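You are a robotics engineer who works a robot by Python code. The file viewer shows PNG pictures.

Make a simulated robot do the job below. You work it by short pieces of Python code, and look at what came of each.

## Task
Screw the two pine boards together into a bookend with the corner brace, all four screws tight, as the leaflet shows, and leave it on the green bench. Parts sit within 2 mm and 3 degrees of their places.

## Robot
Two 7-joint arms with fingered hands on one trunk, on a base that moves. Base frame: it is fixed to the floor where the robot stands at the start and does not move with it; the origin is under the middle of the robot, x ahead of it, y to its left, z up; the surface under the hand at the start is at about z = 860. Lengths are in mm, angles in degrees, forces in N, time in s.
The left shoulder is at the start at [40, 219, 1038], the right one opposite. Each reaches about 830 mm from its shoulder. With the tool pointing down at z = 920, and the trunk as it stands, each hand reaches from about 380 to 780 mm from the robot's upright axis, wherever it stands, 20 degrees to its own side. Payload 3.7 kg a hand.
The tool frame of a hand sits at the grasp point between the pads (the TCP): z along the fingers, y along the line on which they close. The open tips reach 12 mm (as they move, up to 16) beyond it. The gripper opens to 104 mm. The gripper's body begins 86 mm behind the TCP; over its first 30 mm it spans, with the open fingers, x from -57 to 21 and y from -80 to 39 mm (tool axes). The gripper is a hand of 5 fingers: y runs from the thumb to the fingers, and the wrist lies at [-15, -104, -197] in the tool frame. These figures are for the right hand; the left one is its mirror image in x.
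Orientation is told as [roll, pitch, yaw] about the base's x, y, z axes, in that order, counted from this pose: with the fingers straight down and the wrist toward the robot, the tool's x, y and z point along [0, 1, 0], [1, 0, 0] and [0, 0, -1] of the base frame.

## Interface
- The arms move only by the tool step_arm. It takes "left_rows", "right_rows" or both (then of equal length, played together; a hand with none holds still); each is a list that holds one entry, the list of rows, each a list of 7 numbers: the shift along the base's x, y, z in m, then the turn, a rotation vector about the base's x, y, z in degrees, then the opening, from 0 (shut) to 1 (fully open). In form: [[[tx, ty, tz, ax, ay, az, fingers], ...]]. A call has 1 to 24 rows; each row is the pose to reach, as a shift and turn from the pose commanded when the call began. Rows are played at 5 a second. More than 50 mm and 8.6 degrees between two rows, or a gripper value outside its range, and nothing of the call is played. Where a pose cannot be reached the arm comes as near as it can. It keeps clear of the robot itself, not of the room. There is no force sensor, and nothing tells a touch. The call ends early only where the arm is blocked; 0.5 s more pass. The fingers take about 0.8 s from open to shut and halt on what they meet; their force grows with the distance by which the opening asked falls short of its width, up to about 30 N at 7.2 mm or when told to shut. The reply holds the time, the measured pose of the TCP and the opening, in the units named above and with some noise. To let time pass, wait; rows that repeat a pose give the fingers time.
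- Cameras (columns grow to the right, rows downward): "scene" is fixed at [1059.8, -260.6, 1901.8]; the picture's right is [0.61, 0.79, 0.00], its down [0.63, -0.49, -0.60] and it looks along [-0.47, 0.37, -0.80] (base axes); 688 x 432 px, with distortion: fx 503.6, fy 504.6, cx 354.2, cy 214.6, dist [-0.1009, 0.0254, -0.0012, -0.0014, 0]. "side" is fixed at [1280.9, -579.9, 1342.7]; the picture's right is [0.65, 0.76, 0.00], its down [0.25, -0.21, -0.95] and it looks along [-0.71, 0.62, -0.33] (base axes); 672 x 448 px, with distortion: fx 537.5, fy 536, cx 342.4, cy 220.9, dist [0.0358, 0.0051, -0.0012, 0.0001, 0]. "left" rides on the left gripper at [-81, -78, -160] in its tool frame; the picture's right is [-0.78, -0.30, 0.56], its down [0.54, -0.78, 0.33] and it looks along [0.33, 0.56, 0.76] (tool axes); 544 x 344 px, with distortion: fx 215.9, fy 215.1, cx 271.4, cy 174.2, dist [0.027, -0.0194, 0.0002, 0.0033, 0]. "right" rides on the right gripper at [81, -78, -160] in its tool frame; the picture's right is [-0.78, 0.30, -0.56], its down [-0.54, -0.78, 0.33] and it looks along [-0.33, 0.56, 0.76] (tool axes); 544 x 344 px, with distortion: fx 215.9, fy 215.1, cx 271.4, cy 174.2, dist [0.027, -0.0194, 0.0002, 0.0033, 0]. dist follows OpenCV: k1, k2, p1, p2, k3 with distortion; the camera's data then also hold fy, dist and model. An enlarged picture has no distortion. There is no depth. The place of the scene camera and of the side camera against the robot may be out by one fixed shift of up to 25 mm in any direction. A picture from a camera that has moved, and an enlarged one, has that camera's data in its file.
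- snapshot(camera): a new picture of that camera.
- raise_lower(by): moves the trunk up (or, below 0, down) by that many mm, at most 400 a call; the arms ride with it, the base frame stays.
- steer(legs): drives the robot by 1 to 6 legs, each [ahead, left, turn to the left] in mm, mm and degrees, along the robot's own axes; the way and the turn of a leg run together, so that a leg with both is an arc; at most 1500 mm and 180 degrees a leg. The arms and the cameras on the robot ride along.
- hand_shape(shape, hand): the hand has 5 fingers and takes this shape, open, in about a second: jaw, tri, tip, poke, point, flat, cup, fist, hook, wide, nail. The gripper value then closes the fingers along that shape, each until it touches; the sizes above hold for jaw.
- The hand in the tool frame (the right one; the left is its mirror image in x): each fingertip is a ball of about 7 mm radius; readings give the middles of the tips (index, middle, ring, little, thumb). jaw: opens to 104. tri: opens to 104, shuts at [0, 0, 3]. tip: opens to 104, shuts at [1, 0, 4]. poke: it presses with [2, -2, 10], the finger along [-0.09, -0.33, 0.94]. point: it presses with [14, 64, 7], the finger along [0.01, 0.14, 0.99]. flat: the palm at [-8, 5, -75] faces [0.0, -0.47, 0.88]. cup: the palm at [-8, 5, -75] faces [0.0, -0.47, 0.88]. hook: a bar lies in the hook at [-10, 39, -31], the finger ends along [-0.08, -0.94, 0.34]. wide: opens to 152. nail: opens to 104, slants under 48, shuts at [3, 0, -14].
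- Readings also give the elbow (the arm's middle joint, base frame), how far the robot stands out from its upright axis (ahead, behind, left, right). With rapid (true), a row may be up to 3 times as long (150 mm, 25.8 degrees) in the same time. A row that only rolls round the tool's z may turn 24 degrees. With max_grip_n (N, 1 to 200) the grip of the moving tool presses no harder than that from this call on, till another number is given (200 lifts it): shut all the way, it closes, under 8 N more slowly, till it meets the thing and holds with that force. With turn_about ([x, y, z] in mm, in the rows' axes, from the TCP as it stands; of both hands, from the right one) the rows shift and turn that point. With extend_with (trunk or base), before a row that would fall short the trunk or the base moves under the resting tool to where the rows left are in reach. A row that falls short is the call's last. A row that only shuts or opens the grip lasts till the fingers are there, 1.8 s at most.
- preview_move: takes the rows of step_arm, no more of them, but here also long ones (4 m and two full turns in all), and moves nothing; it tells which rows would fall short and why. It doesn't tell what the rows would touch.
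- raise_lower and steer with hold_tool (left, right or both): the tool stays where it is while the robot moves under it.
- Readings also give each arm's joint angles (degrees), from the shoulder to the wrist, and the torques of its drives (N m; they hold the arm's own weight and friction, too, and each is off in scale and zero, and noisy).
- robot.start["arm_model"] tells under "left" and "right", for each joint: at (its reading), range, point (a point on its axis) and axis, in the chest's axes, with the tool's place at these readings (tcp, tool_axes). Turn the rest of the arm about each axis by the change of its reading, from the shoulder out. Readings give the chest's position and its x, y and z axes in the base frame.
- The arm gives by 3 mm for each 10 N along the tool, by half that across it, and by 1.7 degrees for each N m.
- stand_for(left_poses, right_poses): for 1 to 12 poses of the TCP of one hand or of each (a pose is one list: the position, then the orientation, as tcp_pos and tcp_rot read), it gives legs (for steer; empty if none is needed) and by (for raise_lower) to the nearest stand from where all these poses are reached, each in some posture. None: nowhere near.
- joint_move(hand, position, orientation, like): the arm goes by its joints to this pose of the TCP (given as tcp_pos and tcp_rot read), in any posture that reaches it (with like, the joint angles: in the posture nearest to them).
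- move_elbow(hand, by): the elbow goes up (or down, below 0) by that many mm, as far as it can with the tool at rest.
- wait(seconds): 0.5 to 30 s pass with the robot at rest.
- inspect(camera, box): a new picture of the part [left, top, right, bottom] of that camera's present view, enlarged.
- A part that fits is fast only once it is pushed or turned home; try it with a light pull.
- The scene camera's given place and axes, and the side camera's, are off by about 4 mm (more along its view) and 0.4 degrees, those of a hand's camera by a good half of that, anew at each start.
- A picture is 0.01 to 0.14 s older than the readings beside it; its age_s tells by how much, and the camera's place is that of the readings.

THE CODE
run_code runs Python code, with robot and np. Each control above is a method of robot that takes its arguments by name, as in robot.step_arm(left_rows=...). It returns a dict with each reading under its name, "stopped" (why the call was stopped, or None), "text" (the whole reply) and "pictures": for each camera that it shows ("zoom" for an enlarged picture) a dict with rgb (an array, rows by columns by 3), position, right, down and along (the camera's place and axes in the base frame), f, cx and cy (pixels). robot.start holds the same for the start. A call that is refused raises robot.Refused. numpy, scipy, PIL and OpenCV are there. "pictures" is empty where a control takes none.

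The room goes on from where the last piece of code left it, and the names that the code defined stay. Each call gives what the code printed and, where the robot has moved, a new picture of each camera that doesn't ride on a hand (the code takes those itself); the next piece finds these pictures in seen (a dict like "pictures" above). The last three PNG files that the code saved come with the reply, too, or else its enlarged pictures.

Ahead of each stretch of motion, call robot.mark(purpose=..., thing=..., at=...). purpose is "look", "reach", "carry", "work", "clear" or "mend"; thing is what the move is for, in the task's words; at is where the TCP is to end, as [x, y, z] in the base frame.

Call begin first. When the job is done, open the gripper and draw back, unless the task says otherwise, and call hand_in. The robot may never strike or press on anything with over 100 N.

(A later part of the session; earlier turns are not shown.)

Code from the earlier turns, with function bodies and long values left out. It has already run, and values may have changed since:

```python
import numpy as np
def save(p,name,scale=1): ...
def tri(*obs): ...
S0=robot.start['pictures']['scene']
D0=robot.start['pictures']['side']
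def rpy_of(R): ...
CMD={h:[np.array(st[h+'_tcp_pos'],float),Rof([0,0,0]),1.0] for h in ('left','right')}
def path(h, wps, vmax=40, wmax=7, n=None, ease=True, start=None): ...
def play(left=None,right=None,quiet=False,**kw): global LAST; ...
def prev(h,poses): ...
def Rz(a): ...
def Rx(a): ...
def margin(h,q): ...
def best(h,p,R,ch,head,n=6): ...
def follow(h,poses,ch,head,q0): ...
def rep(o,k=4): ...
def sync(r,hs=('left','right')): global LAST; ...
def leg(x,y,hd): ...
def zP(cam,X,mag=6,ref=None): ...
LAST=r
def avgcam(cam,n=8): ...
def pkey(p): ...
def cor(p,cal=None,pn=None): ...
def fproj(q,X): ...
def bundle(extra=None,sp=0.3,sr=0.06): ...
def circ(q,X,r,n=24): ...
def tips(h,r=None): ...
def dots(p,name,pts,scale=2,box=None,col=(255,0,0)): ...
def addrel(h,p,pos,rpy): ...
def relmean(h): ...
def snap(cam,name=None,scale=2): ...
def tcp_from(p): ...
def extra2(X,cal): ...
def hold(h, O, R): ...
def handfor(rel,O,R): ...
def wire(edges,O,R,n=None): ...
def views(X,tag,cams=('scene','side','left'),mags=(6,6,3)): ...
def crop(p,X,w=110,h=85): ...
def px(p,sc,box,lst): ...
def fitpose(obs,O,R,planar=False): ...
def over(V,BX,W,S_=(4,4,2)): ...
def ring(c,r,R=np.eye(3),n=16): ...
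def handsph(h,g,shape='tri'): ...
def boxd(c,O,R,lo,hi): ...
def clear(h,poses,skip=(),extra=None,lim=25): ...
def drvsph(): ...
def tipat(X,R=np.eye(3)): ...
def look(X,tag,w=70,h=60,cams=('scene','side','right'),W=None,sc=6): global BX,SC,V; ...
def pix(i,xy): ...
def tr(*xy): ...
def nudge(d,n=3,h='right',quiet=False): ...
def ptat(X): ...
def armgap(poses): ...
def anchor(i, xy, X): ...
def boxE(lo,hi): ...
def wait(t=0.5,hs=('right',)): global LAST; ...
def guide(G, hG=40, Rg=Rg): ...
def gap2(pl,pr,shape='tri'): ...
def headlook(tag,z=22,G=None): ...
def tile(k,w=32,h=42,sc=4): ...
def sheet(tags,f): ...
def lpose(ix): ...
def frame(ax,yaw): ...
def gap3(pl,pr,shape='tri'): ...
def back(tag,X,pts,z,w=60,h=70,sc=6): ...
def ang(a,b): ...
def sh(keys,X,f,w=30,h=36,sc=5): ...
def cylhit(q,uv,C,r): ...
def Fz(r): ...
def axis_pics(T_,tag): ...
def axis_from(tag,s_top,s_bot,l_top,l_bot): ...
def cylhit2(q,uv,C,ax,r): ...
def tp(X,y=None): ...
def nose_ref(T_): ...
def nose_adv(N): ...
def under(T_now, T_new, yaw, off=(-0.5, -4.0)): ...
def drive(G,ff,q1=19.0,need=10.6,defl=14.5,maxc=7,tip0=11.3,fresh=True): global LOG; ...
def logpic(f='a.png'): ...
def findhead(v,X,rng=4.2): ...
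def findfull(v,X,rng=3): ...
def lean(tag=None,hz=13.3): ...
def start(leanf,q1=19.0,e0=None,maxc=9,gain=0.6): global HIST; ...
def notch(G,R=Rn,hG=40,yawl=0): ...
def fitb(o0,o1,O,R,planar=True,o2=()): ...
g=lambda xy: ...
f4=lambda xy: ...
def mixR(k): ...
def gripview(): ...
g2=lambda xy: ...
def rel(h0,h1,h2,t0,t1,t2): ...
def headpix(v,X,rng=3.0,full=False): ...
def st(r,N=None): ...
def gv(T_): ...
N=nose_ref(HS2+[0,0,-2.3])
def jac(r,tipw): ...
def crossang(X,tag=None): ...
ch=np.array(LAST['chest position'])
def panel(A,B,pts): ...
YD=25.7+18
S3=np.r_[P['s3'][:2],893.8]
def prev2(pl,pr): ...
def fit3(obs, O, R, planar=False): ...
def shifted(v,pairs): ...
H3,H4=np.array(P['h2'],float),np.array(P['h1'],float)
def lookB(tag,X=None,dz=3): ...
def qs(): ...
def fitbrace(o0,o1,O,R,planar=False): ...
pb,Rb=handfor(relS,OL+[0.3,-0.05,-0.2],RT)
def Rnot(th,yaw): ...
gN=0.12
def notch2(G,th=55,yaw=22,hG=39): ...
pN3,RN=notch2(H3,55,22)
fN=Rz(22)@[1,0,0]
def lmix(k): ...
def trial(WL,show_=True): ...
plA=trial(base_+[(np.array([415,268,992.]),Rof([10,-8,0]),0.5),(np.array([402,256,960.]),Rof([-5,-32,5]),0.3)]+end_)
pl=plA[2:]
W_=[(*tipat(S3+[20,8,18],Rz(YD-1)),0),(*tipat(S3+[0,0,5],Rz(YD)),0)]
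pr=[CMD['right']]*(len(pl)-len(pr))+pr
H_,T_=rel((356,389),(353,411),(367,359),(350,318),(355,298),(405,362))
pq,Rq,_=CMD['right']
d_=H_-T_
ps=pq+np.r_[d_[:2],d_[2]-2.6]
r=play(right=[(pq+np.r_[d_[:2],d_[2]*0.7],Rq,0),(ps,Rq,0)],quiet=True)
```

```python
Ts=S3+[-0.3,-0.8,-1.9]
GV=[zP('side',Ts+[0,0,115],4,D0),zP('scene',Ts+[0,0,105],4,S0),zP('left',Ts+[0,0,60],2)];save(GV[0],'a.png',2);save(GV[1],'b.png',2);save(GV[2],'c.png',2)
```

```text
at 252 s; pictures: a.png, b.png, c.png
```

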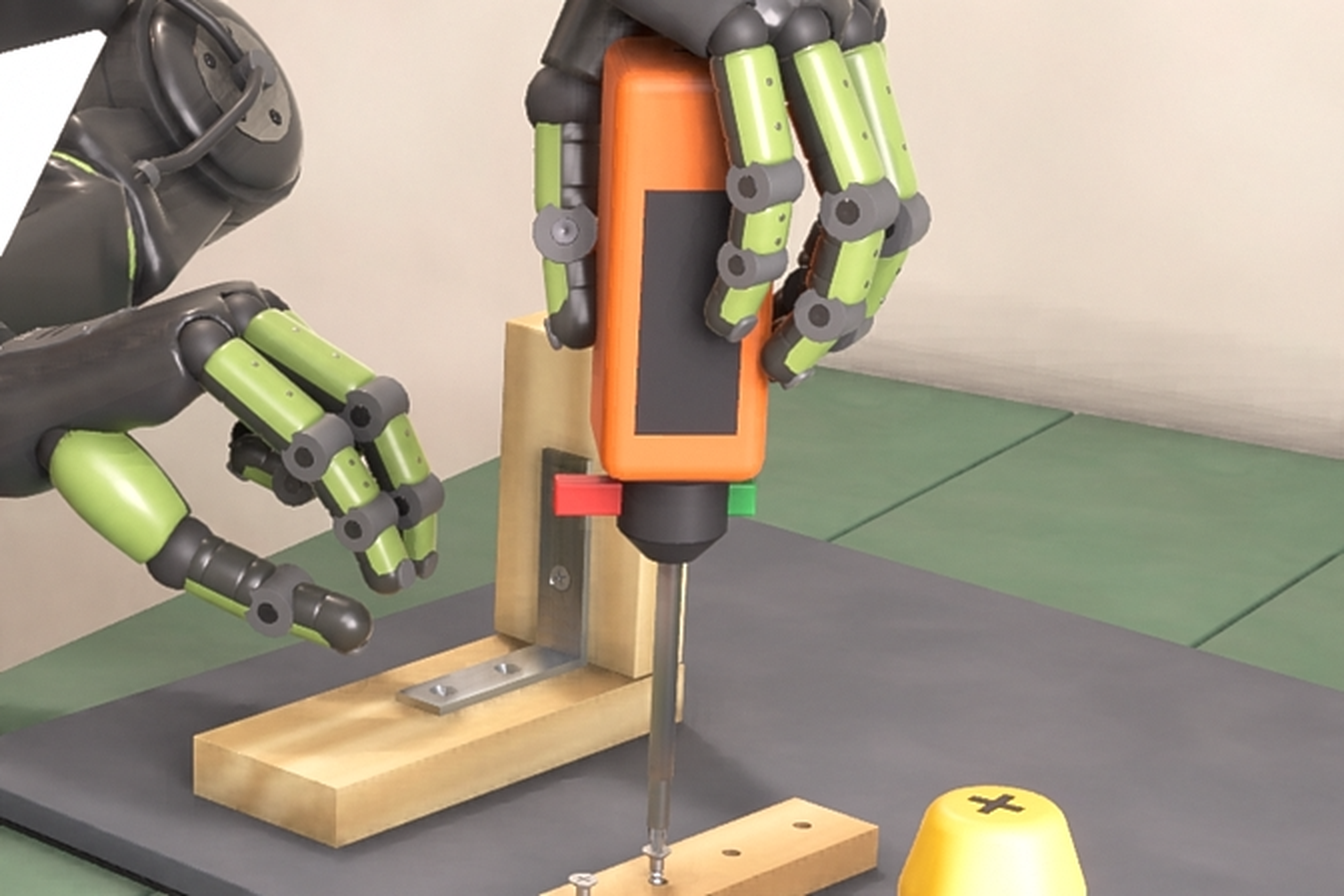

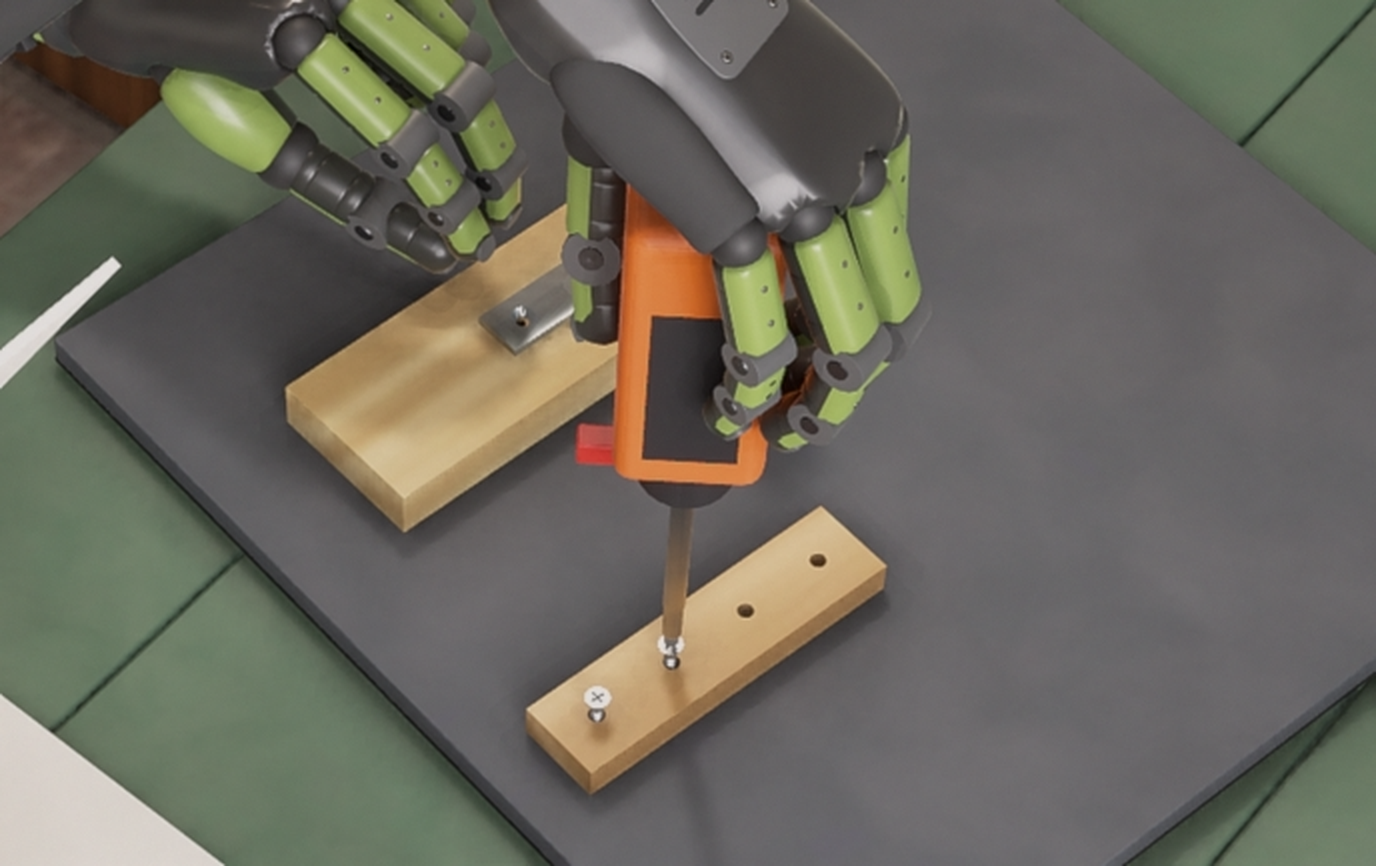

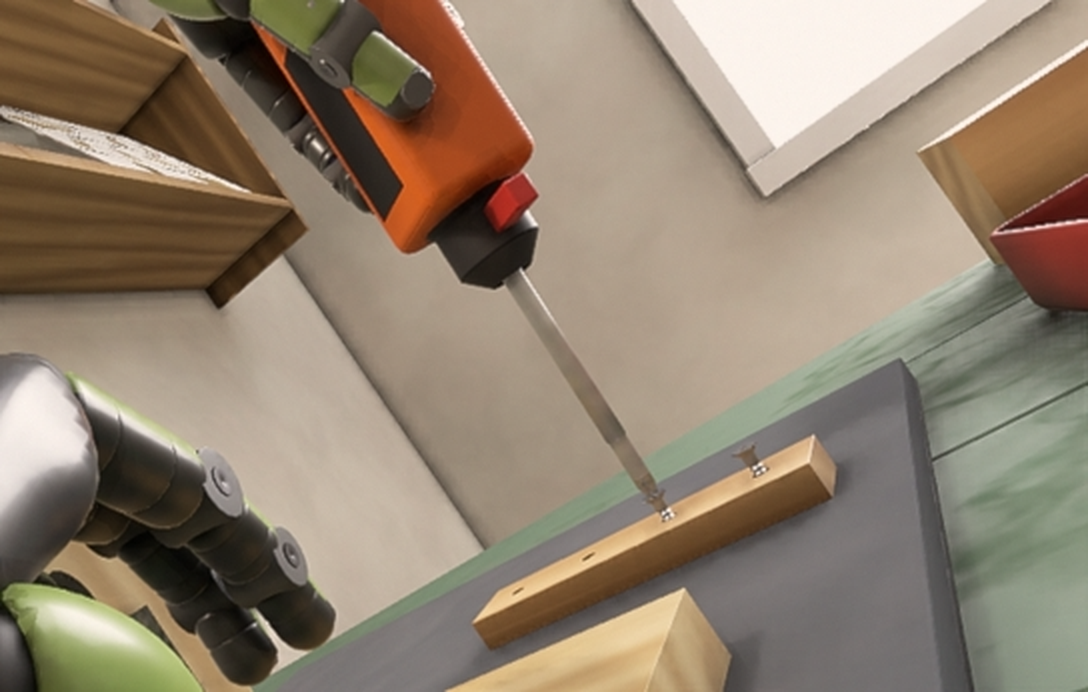

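```python
A,B,C=[cor(v) for v in GV]
c_,yD=panel(A,B,[('TL',(645,191),(651,316)),('BL',(635,434),(642,459)),('BR',(737,435),(737,464))])
t0,rr=tri((A,g2((656,852))),(B,g2((671,646))),(C,g2((653,495))));t1,rr1=tri((A,g2((673,560))),(C,g2((512,276))))
print(t0,rr,t1,rr1,c_,yD,np.degrees((c_-t0)[:2]/(c_-t0)[2]),np.degrees((t1-t0)[:2]/(t1-t0)[2]))
print(tips('left'))
pLn,RLn,_=CMD['left']
for n,us in [('ix tip',((388,568),(472,240),(305,618))),('ix DIP side',((352,529),(436,219),(290,553))),('mid DIP side',((402,505),(485,184),None)),('mid tip',((420,556),(505,207),(245,652))),('ix PIP side',((304,457),(390,158),(219,483))),('th tip',((345,622),(432,248),None))]:
    X,rr=tri(*[(q,g2(u)) for q,u in zip((A,B,C),us) if u]);print(n,X,rr,'tool',RLn.T@(X-pLn),'fwd,lat',Rz(-22)@(X-H3))
```

```text
TL (array([ 576.16,  191.5 , 1081.22]), [0.2, 0.2])
BL (array([ 574.8 ,  192.68, 1017.7 ]), [0.1, 0.1])
BR (array([ 591.9 ,  212.17, 1017.45]), [0.1, 0.1])
[564.02 218.92 892.71] [0.2, 0.2, 0.3] [567.43 217.2  977.14] [0.3, 0.3] [ 567.41  216.63 1017.57] 48.28635707272292 [ 1.56 -1.05] [ 2.31 -1.17]
[[426.75 251.45 930.4 ]
 [420.86 267.19 930.54]
 [357.53 259.64 948.72]
 [348.89 267.82 951.53]
 [407.62 253.12 909.11]]
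ix tip [425.97 250.55 931.05] [1.0, 0.3, 1.0] tool [-7.78 13.99  2.03] fwd,lat [-15.22  -8.08  40.63]
ix DIP side [421.91 239.58 945.03] [0.4, 0.2, 0.5] tool [-16.43  20.93 -12.44] fwd,lat [-23.1  -16.73  54.61]
mid DIP side [422.73 258.59 949.04] [0.1, 0.1] tool [ 0.9  28.73 -8.28] fwd,lat [-15.21   0.6   58.62]
mid tip [421.31 267.88 930.72] [0.2, 0.2, 0.1] tool [10.04 14.97  3.99] fwd,lat [-13.05   9.74  40.31]
ix PIP side [407.9  232.92 965.15] [0.3, 0.4, 0.7] tool [-17.35  28.53 -36.67] fwd,lat [-38.58 -17.65  74.73]
th tip [407.75 249.76 910.81] [0.5, 0.5] tool [ -1.69 -12.45  -0.45] fwd,lat [-32.41  -1.99  20.4 ]
at 252 s; pictures: none, as the robot has not moved
```

```python
axd=np.array([np.tan(np.radians(1.7)),np.tan(np.radians(-1.1)),1]);axd/=np.linalg.norm(axd)
relD=hold('right',np.array([564.7,218.7,891.9]),frame(axd,48.3));print(relD[0])
pq,Rq,_=CMD['right']
YH=30
up=[(pq+[0,0,z],Rq,0) for z in (4,11,19)]
W_=[(*tipat([535,228,925],Rz(44)),0),(*tipat(H3+[30,-2,30],Rz(YH+2)),0),(*tipat(H3+[4,1,23],Rz(YH)),0),(*tipat(H3+[0.5,0,20.5],Rz(YH)),0)]
pr=up+path('right',W_,vmax=24,start=up[-1]);print(len(pr),pr[-1][0],rpy_of(pr[-1][1]))
SLD=np.array([[x,0,103,6.5] for x in (-24,-14,14)]+[[0,0,-12,2.2],[0,0,-6,2.2],[0,0,0,4.]])
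def drv2(): return np.vstack([drvsph(),np.c_[relD[0]+SLD[:,:3]@relD[1].T,SLD[:,3]]])
clear('right',pr[3:],extra=drv2(),lim=30);print(gap3(CMD['left'],pr[-1]));_=prev('right',pr+[(pr[-1][0]+[0,0,-42],pr[-1][1],0)])
p4_,R4_=tipat(H4+[0,0,1],Rz(YH));clear('right',[(p4_,R4_,0)],extra=drv2(),lim=30,skip=('long','brace'))
rep(follow('right',pr,ch,28.7,LAST['right_joint angles']),4)
```

```text
[ -3.19  -4.65 142.45]
11 [ 438.85  282.52 1052.23] [-6.26 -0.98  2.89]
clearance right {'mat': (22.9, 7, [-1.88365823600475, -4.859601538480885, 154.37970460541055]), 'strip': (6.9, 0, [-1.88365823600475, -4.859601538480885, 154.37970460541055]), 'long': (6.3, 7, [-1.88365823600475, -4.859601538480885, 154.37970460541055]), 'brace': (3.1, 7, [-1.88365823600475, -4.859601538480885, 154.37970460541055])}
[(31.7, 11, 25), (31.8, 15, 25), (43.8, 10, 25), (43.9, 14, 25)]
every row is in reach
right fingertips at the last pose, as now bent (base frame): [[452.0, 289.0, 1009.0], [461.0, 275.0, 1010.0], [470.0, 258.0, 1014.0], [461.0, 242.0, 1029.0], [411.0, 262.0, 1013.0]]
clearance right {'mat': (3.4, 0, [-1.88365823600475, -4.859601538480885, 154.37970460541055]), 'table': (11.2, 0, [-1.88365823600475, -4.859601538480885, 154.37970460541055]), 'short': (11.0, 0, [-14.085857663127264, -2.941483106603018, 43.06291723341522]), 'brace2': (18.8, 0, [-3.191036746053591, -4.654088849351114, 142.45290595841107])}
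   0 [  95.   36.  -95.  105. -123.   83. -102.] e0.0 elb [ 488.  -95. 1249.] wr [ 467.  198. 1236.]
   4 [  98.   32.  -94.  107. -121.   91.  -96.] e0.0 elb [ 487.  -74. 1266.] wr [ 437.  215. 1261.]
   8 [ 103.   16.  -99.  106. -112.  102.  -70.] e0.0 elb [ 469.   12. 1293.] wr [ 354.  280. 1257.]
   10 [ 106.   12. -102.  108. -108.  101.  -64.] e0.0 elb [ 461.   27. 1308.] wr [ 331.  284. 1248.]
at 252 s; pictures: scene, side
```

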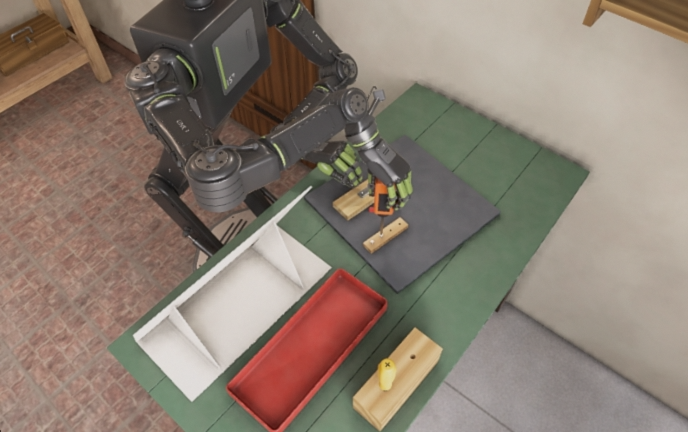

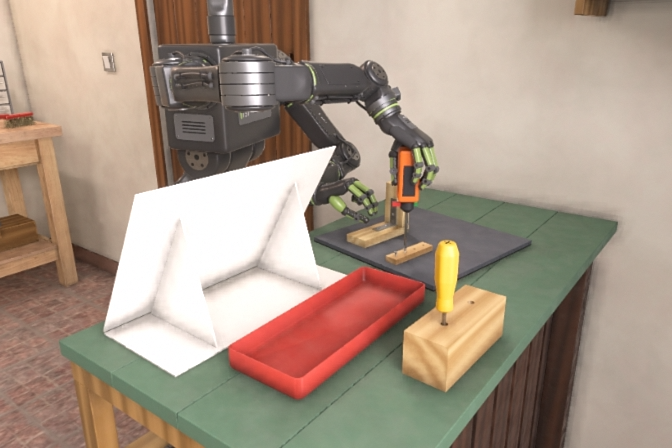

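```python
RDH=Rx(1.5)@Rz(YH)
print(RDH[:,2])
W_=[(*tipat([535,228,925],Rz(44)),0),(*tipat(H3+[30,-2,30],Rx(1.2)@Rz(YH+2)),0),(*tipat(H3+[4,1,23],RDH),0),(*tipat(H3+[0.7,0,20.5],RDH),0)]
pr=up+path('right',W_,vmax=24,start=up[-1])
robot.mark(purpose='carry',thing='third screw to the outer hole of the brace on the long board',at=[float(v) for v in pr[-1][0]])
r=play(right=pr);st(r)
look(H3+[0,0,12],'h3a',w=60,h=70,cams=('scene','side','left'))
```

```text
[ 0.   -0.03  1.  ]
t 255.1 stopped None
right [ 437.9  280.4 1052.3] [-5.0, -1.2, 3.1] w 28.9 err [-1.15  1.58 -0.37] [-0.23 -0.16  0.24] 
   q [104.4, 13.8, -100.4, 109.2, -110.3, 101.6, -63.1] tq [15.8, 1.07, 6.05, -0.79, -0.98, 0.66, -0.04] elb [461.2, 19.8, 1302.5]
t 255.1 F 7 [437.9, 280.4, 1052.3] [-5.0, -1.2, 3.1] [-0.98, 0.66, -0.04] twist 25 thumb [-20.8, -28.4, 0.5]
at 255 s; pictures: scene, side, a.png, b.png, c.png
```

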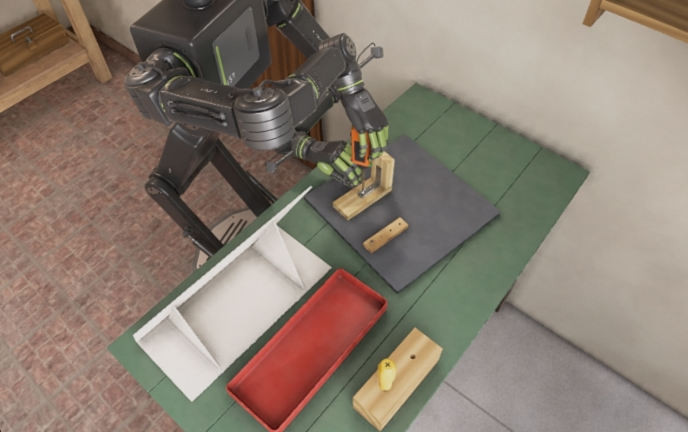

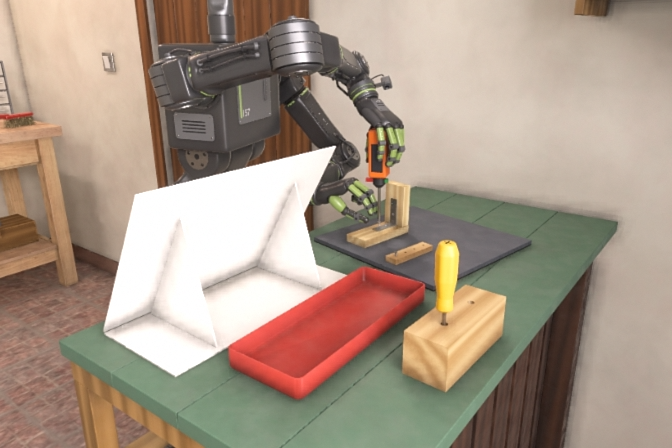

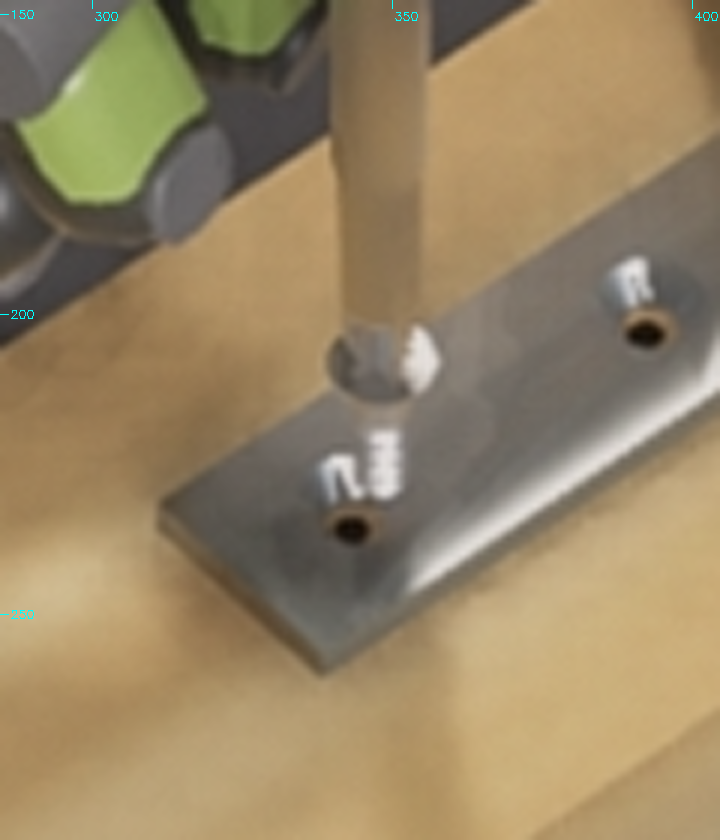

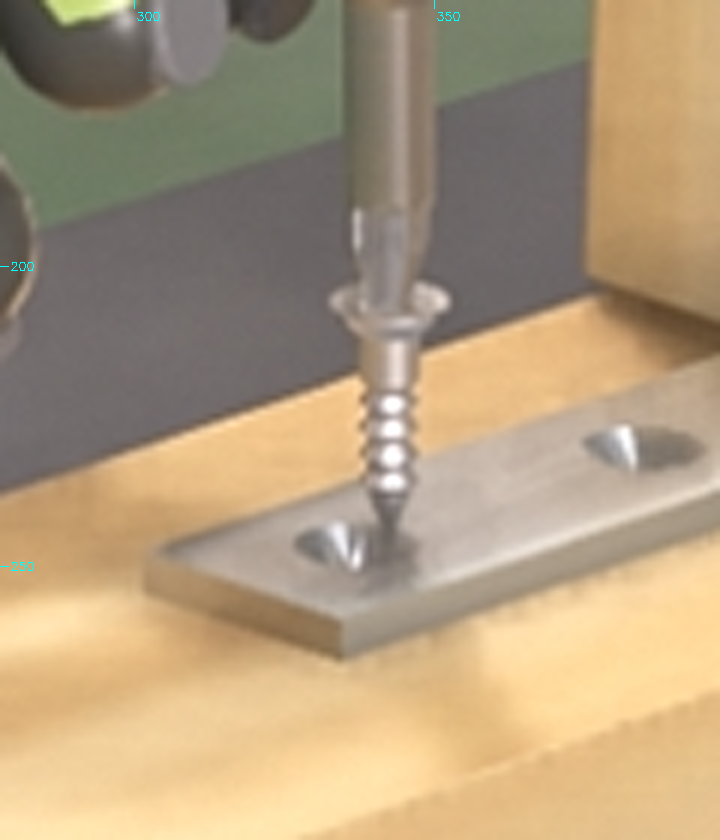

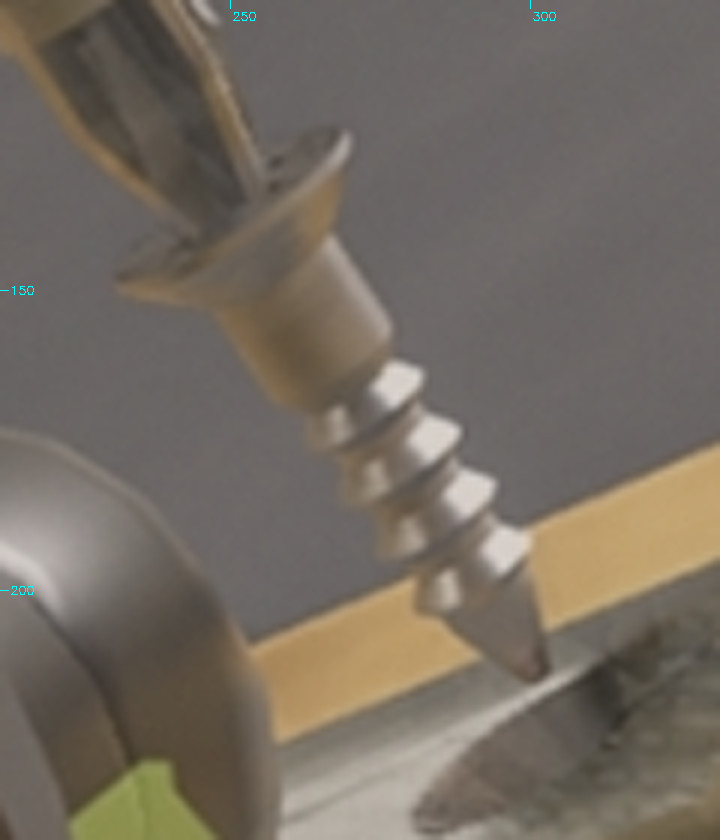

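```python
def anch(G,u0,u1,u2):
    return [anchor(0,u0,G)[0],anchor(1,u1,G+[0.1,0.15,3.2])[0],anchor(2,u2,G+[0.1,0.15,3.2])[0] if u2 else None]
def tq(Q,*us): return tri(*[(q,pix(i,u)) for i,(q,u) in enumerate(zip(Q,us)) if u is not None and q is not None])
Q=anch(H3,(351,528),(352,545),(520,757))
pt,r1=tq(Q,None,(389,538),(540,680));hd,r2=tq(Q,(385,360),(391,302),(233,208));print(pt-H3,r1,hd-H3,r2)
```

```text
[3.02 0.62 4.22] [0.2, 0.2] [ 2.8   0.41 20.55] [0.3, 0.4, 0.6]
at 255 s; pictures: none, as the robot has not moved
```

```python
pq,Rq,_=CMD['right'];d_=np.array([-3.1,-0.6,0])
pLn,RLn,_=CMD['left'];latN=Rz(22)@[0,1,0]
r=play(right=[(pq+d_,Rq,0),(pq+d_+[0,0,-3.2],Rq,0)],left=[(pLn+fN*2,RLn,gN),(pLn+fN*5,RLn,gN)]);st(r)
look(H3+[0,0,12],'h3b',w=60,h=70,cams=('scene','side','left'))
```

```text
t 256.0 stopped None
left [416.8 256.9 921. ] [0.0, -54.9, 21.8] w 11.4 err [-1.91  0.9   0.25] [-0.04  0.09 -0.2 ] 
   q [36.6, 15.9, -97.0, 108.9, -57.7, -90.2, 91.5] tq [6.48, -1.74, 3.89, 4.19, -0.8, 0.0, -0.17] elb [84.8, 455.4, 973.7]
right [ 434.9  278.7 1051.2] [-4.7, -1.0, 3.0] w 28.8 err [-1.05  0.48  1.73] [0.05 0.06 0.14] 
   q [108.0, 13.1, -103.9, 109.9, -107.5, 98.1, -61.0] tq [15.63, 1.22, 6.03, -1.03, -0.92, 0.76, -0.07] elb [457.4, 21.3, 1320.3]
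t 256.0 F 7 [434.9, 278.7, 1051.2] [-4.7, -1.0, 3.0] [-0.92, 0.76, -0.07] twist 23 thumb [-20.8, -28.4, 0.5]
at 256 s; pictures: scene, side, a.png, b.png, c.png
```

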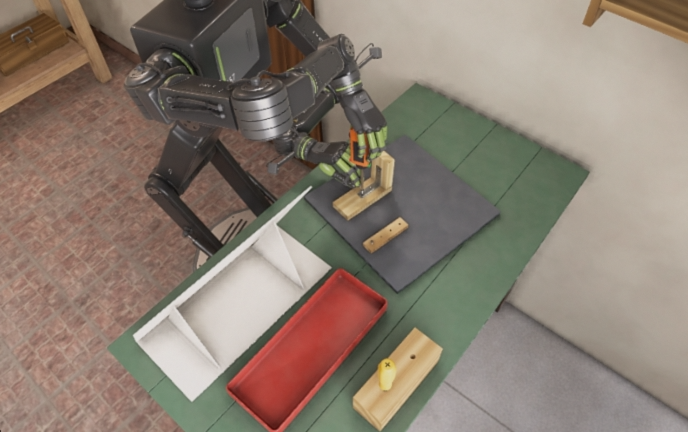

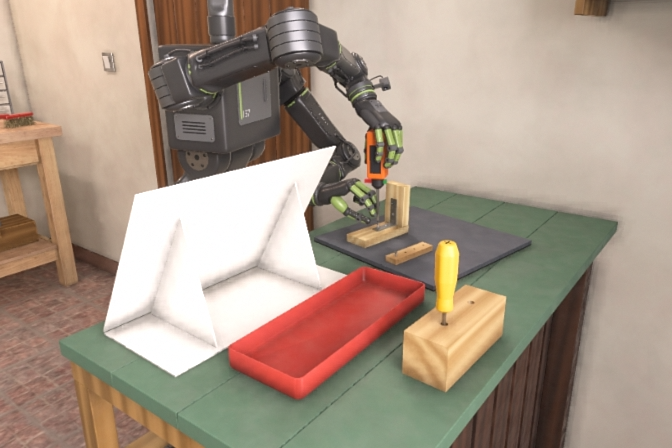

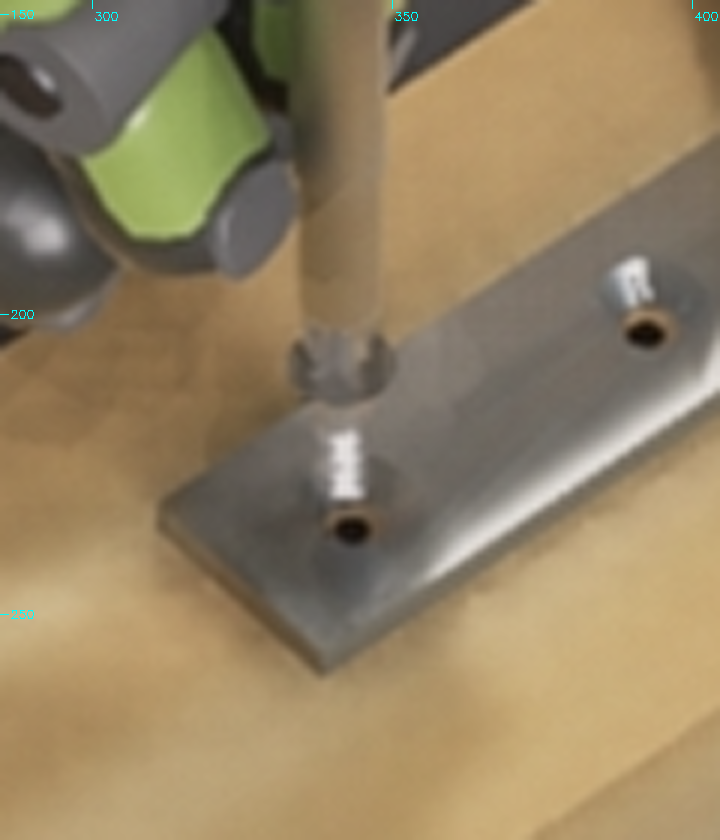

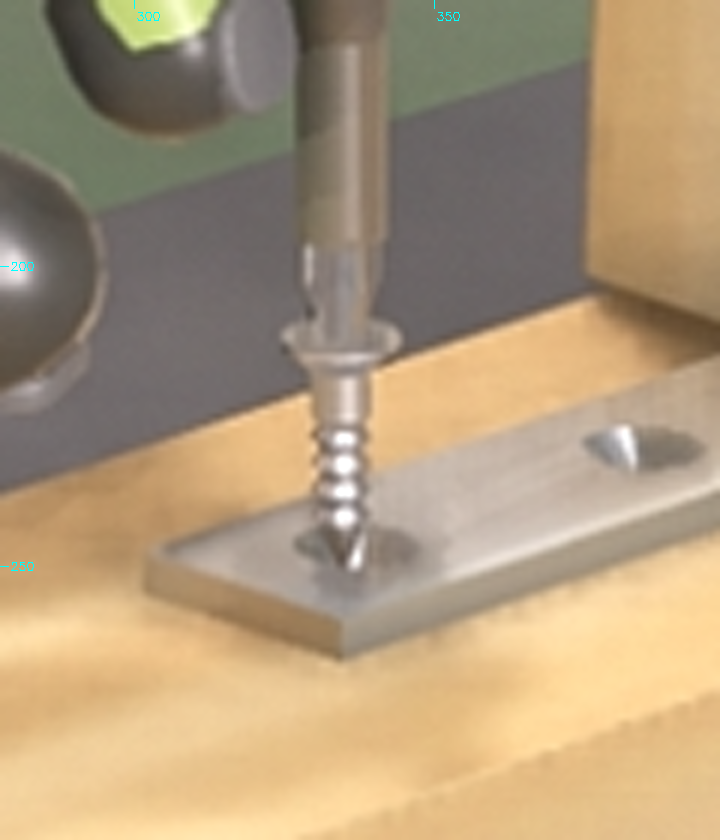

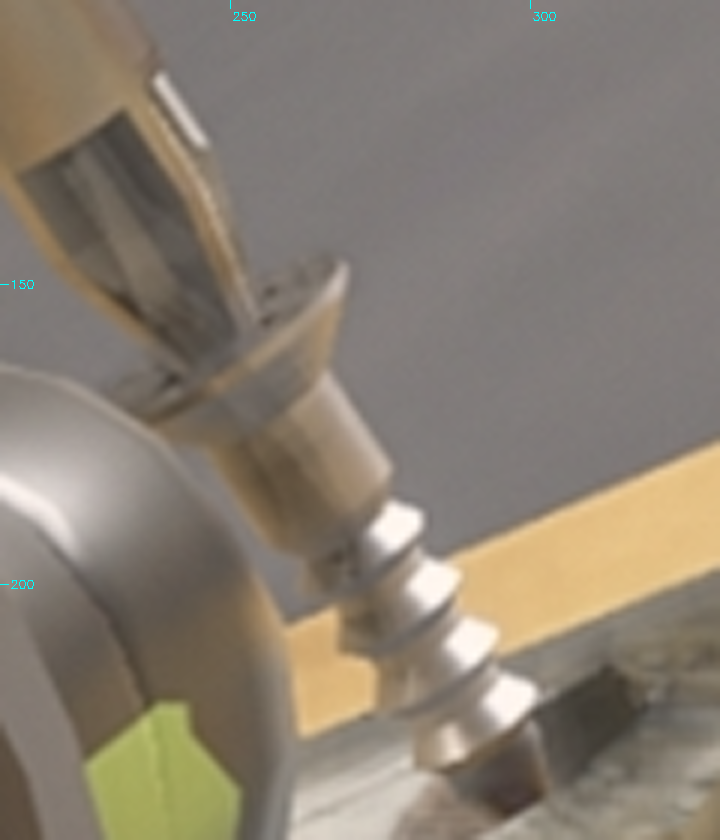

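```python
Q=anch(H3,(351,528),(355,546),(520,760))
hd,r2=tq(Q,(342,364),(342,338),(226,338));print(hd-H3,r2)
hd,r2=tq(Q,(342,364),(342,338));print(hd-H3,r2)
GV=[zP('side',H3+[0,0,45],6,D0),zP('scene',H3+[0,0,45],6,S0),zP('left',H3+[0,0,30],2.5)];save(GV[0],'a.png',2);save(GV[1],'b.png',2);save(GV[2],'c.png',2)
```

```text
[-0.98 -0.42 17.51] [0.1, 0.1, 0.2]
[-0.95 -0.42 17.66] [0.0, 0.0]
at 256 s; pictures: a.png, b.png, c.png
```

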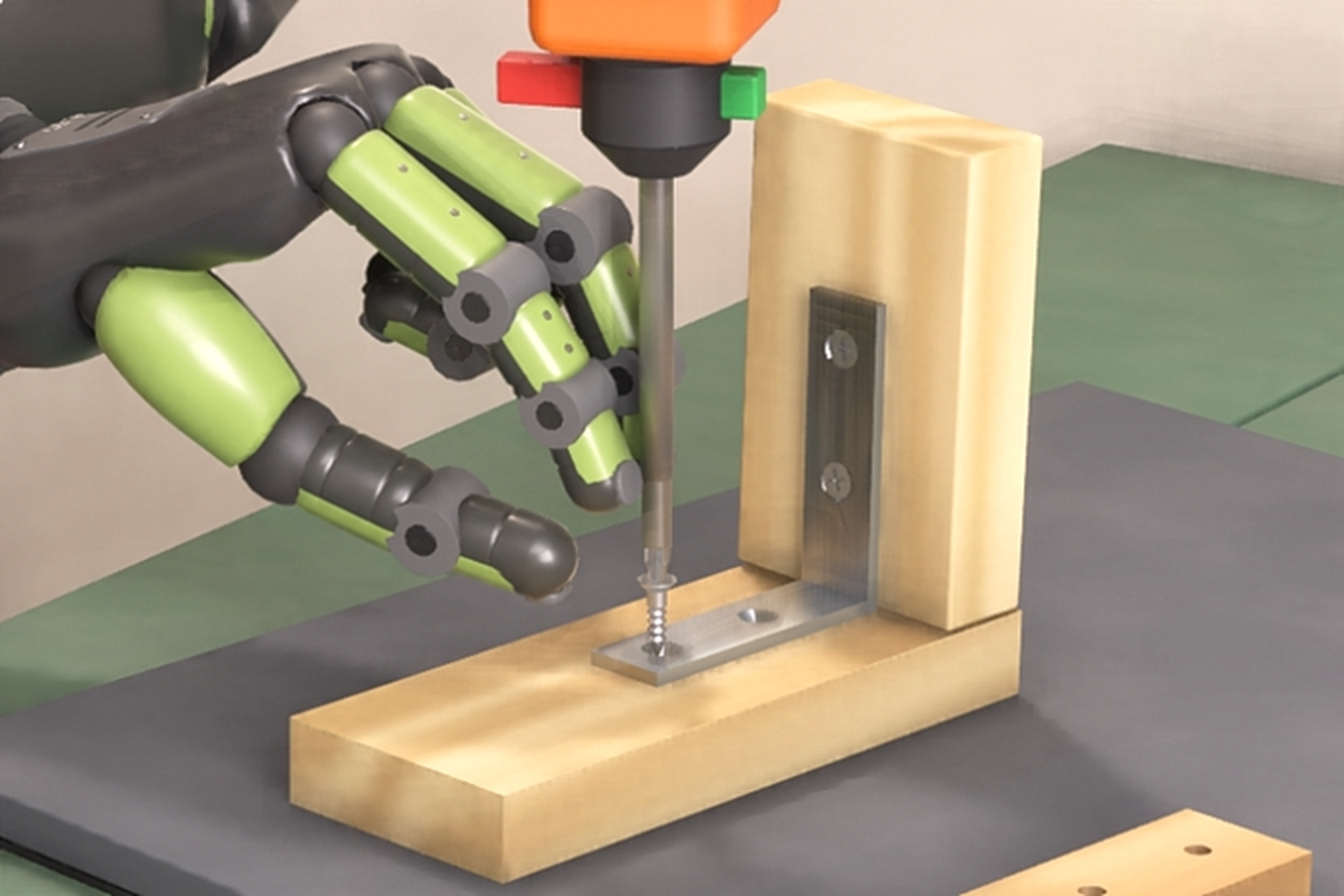

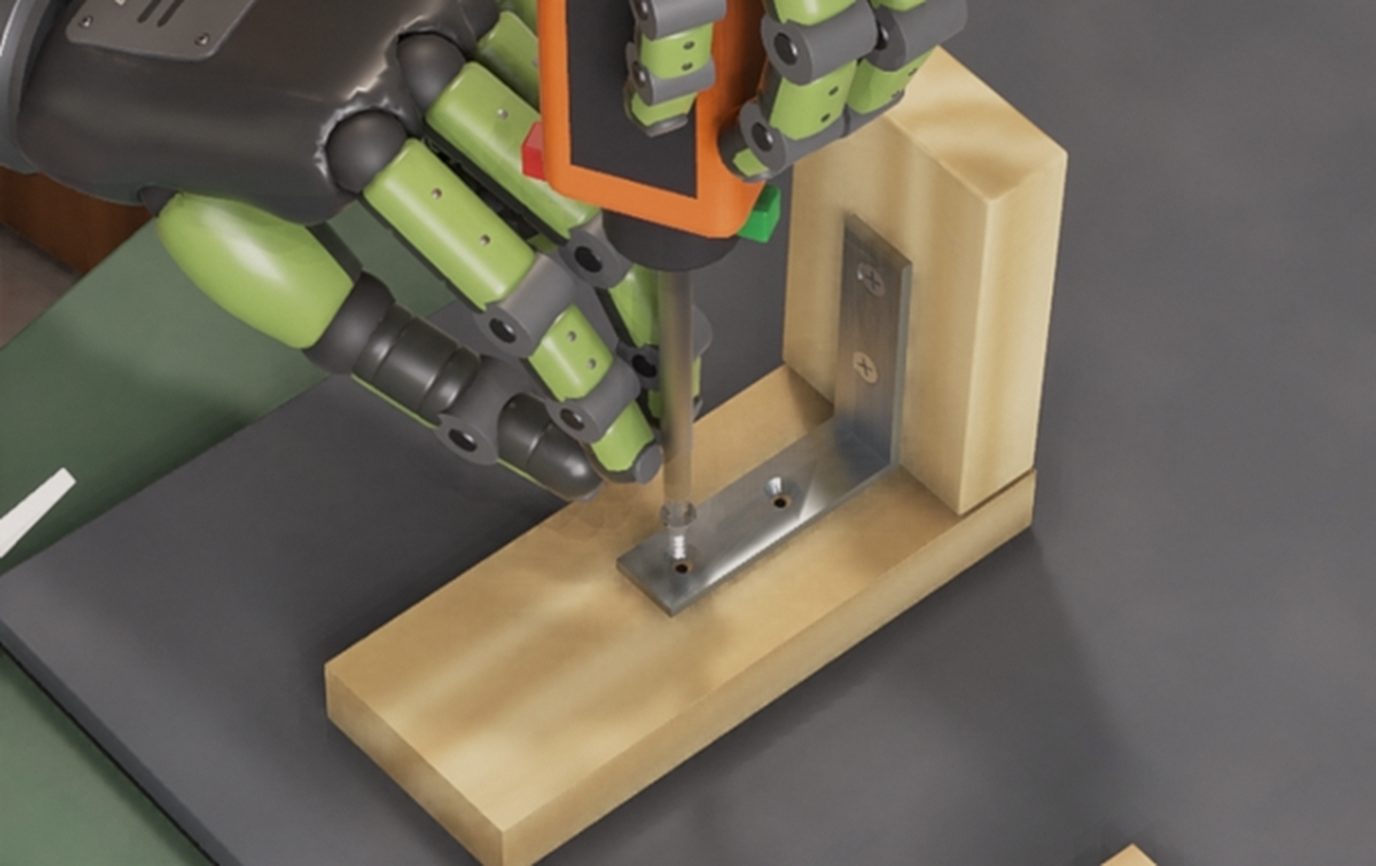

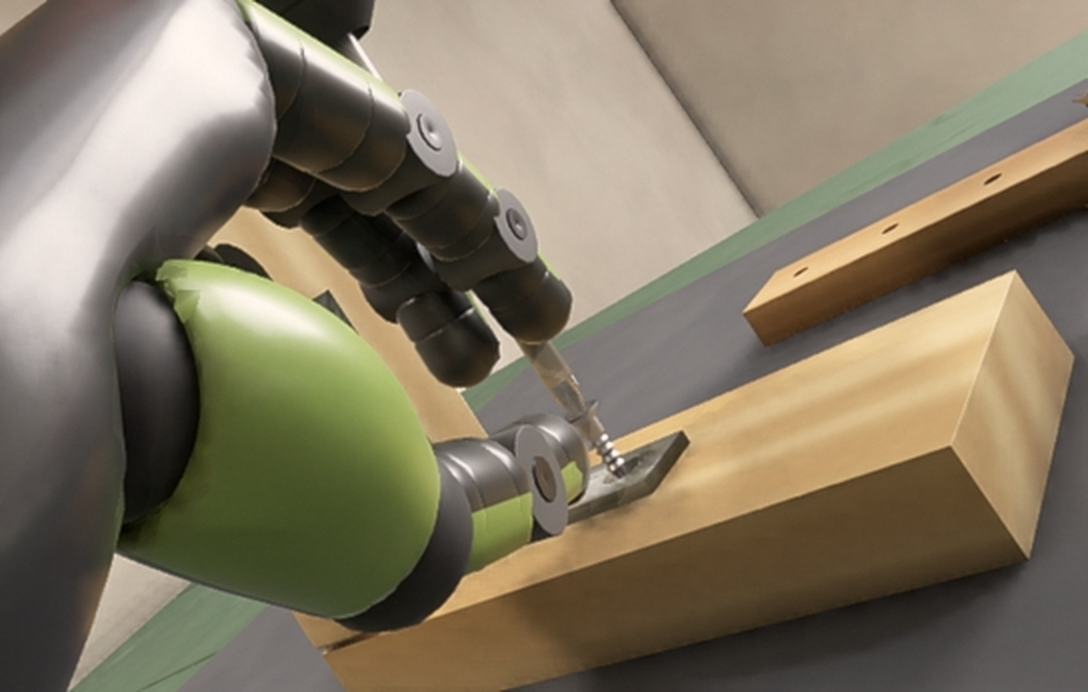

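```python
pq,Rq,_=CMD['right'];pLn,RLn,_=CMD['left']
pl_=pLn+fN*3.2-latN*0.4
r=play(right=[(pq+[0,0,-1.2],Rq,0),(pq+[0,0,-3.2],Rq,0),(pq+[0,0,-4.6],Rq,0)],left=[(pl_,RLn,gN)]*3);st(r);print(r['left_fingertips'])
look(H3+[0,0,12],'h3c',w=60,h=70,cams=('scene','side','left'))
```

```text
t 257.0 stopped None
left [419.4 257.7 921.6] [0.0, -54.9, 21.8] w 11.3 err [-2.43  0.87  0.85] [-0.04  0.09 -0.2 ] 
   q [36.7, 15.9, -96.8, 108.4, -57.5, -89.9, 91.7] tq [6.16, -2.23, 3.77, 4.68, -0.84, 0.02, -0.02] elb [84.8, 455.4, 973.7]
right [ 435.   277.9 1046.6] [-4.6, -1.1, 3.1] w 28.8 err [-0.95 -0.32  1.73] [ 0.16 -0.04  0.24] 
   q [107.5, 13.0, -104.3, 109.8, -108.1, 97.9, -61.0] tq [15.73, 1.19, 5.85, -1.15, -0.76, 0.7, -0.08] elb [455.9, 22.1, 1313.8]
t 257.0 F 7 [435.0, 277.9, 1046.6] [-4.6, -1.1, 3.1] [-0.76, 0.7, -0.08] twist 23 thumb [-20.8, -28.4, 0.5]
[[-8.0, 13.1, 4.3], [8.8, 13.4, 4.5], [25.2, -7.4, -56.3], [36.0, -8.0, -62.0], [0.6, -14.2, 2.6]]
at 257 s; pictures: scene, side, a.png, b.png, c.png
```

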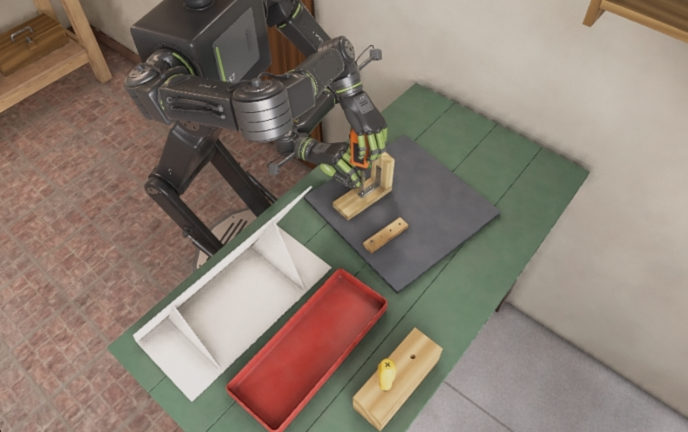

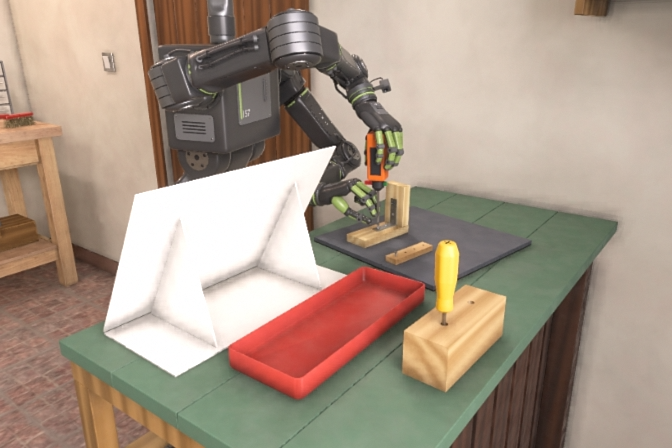

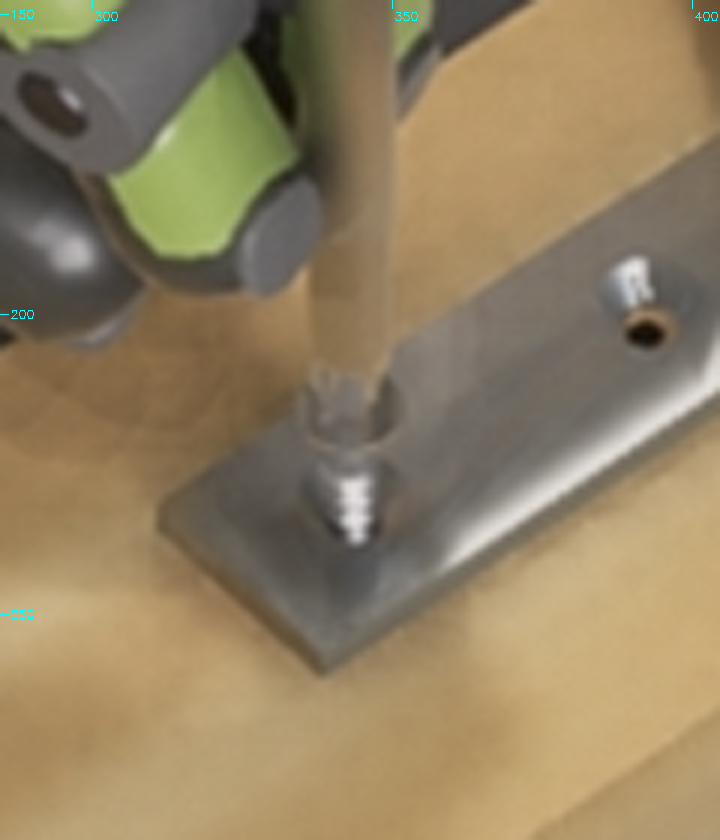

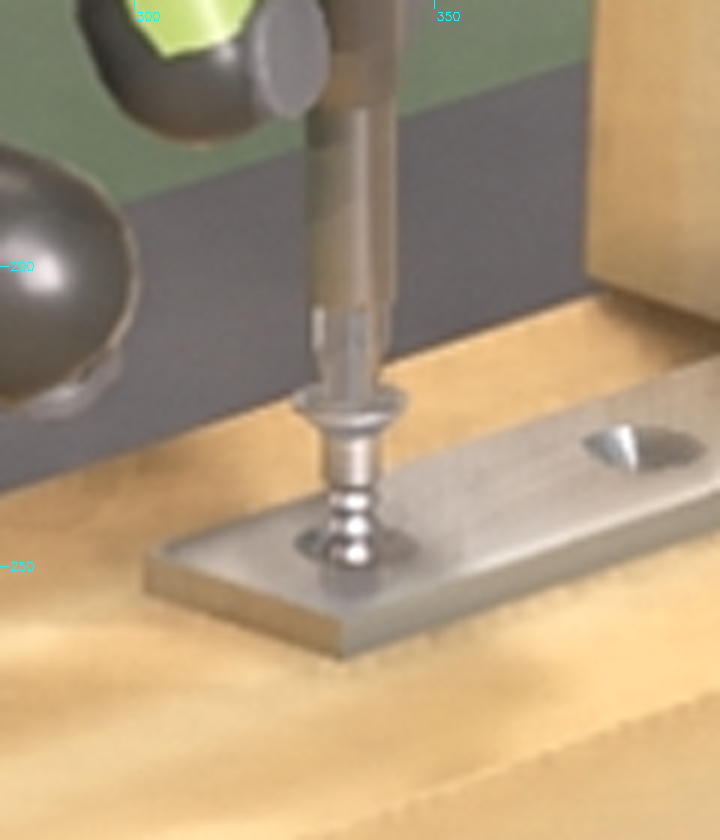

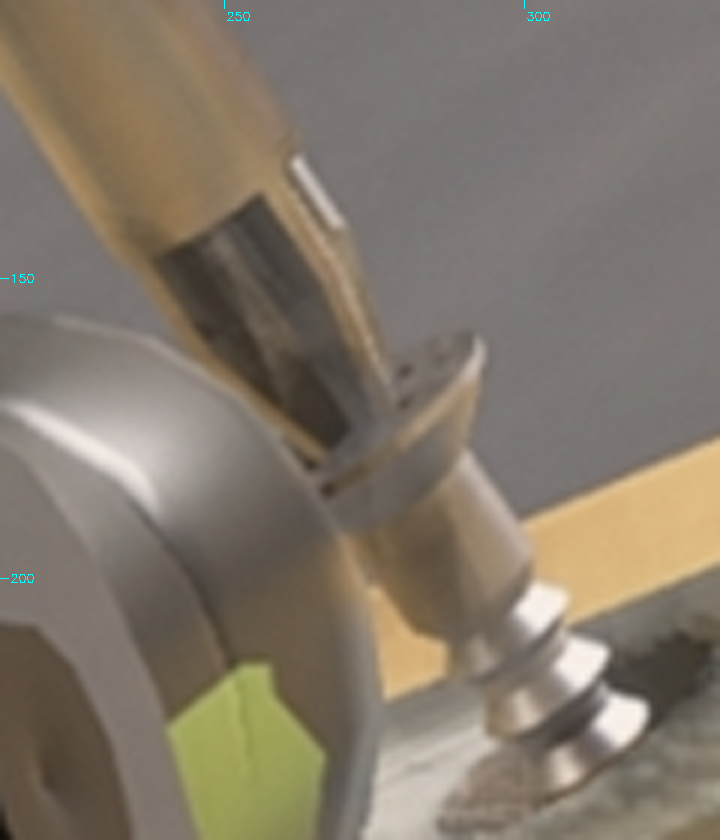

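```python
Q=anch(H3,(351,528),(355,546),(570,735))
hd,r2=tq(Q,(350,407),(350,403),(363,412));print(hd-H3,r2,Rz(-22)@(hd-H3))
hd,r2=tq(Q,(350,407),(350,403));print(hd-H3,r2)
q1H=15.75
```

```text
[-0.13 -0.32 13.42] [0.1, 0.1, 0.1] [-0.24 -0.25 13.42]
[-0.41 -0.06 13.16] [0.0, 0.0]
at 257 s; pictures: none, as the robot has not moved
```

```python
def Fq(r,k=0.43): return round((q1H-r['right_joint torques'][0])/k,1)
def startscrew(G,fw=1.6,lt=0.4):
    global ps,Rb,N
    ps,Rb,_=CMD['right'];N=nose_ref(G+[0,0,11])
    ln=-fN*fw+latN*lt
    rows_=[(ps+ln*0.4+[0,0,-4],Rb,0),(ps+ln*0.8+[0,0,-9.5],Rb,0),(ps+ln+[0,0,-12.8],Rb,0),(ps+ln+[0,0,-13.8],Rb,0)]
    r=play(right=rows_,quiet=True);adv,sc_,a=nose_adv(N);print('t',r['time_s'],'F',Fq(r),'adv',round(adv,2),round(sc_,2),r['right_tcp_pos'],r['right_tcp_rot'])
    return adv,ln,a
robot.mark(purpose='work',thing='drive the third screw',at=[float(v) for v in CMD['right'][0]+[0,0,-5]])
adv,ln,a_=startscrew(H3)
if adv>2.2:
    r=play(right=[(ps+ln*0.5+[0,0,-8],Rb,0),(ps+[0,0,-4.5],Rb,0)],quiet=True)
else:
    r=play(right=[(ps+ln*0.5+[0,0,-6],Rb,0),(ps+[0,0,-1.5],Rb,0)],quiet=True)
print('t',r['time_s'],'F',Fq(r),nose_adv(N)[:2]);st(r)
look(H3+[0,0,12],'h3d',w=60,h=70,cams=('scene','side','left'))
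```

```text
t 258.1 F 21.3 adv 1.14 0.95 [433.6, 280.3, 1043.5] [-4.7, -1.7, 3.2]
t 259.4 F 3.7 (np.float64(0.17933605015570042), 0.9427307844161987)
t 259.4 F 10 [435.5, 278.8, 1046.1] [-4.9, -0.8, 3.1] [-0.85, 0.46, 0.06] twist 15 thumb [-10.3, -28.0, 2.3]
at 259 s; pictures: scene, side, a.png, b.png, c.png
```

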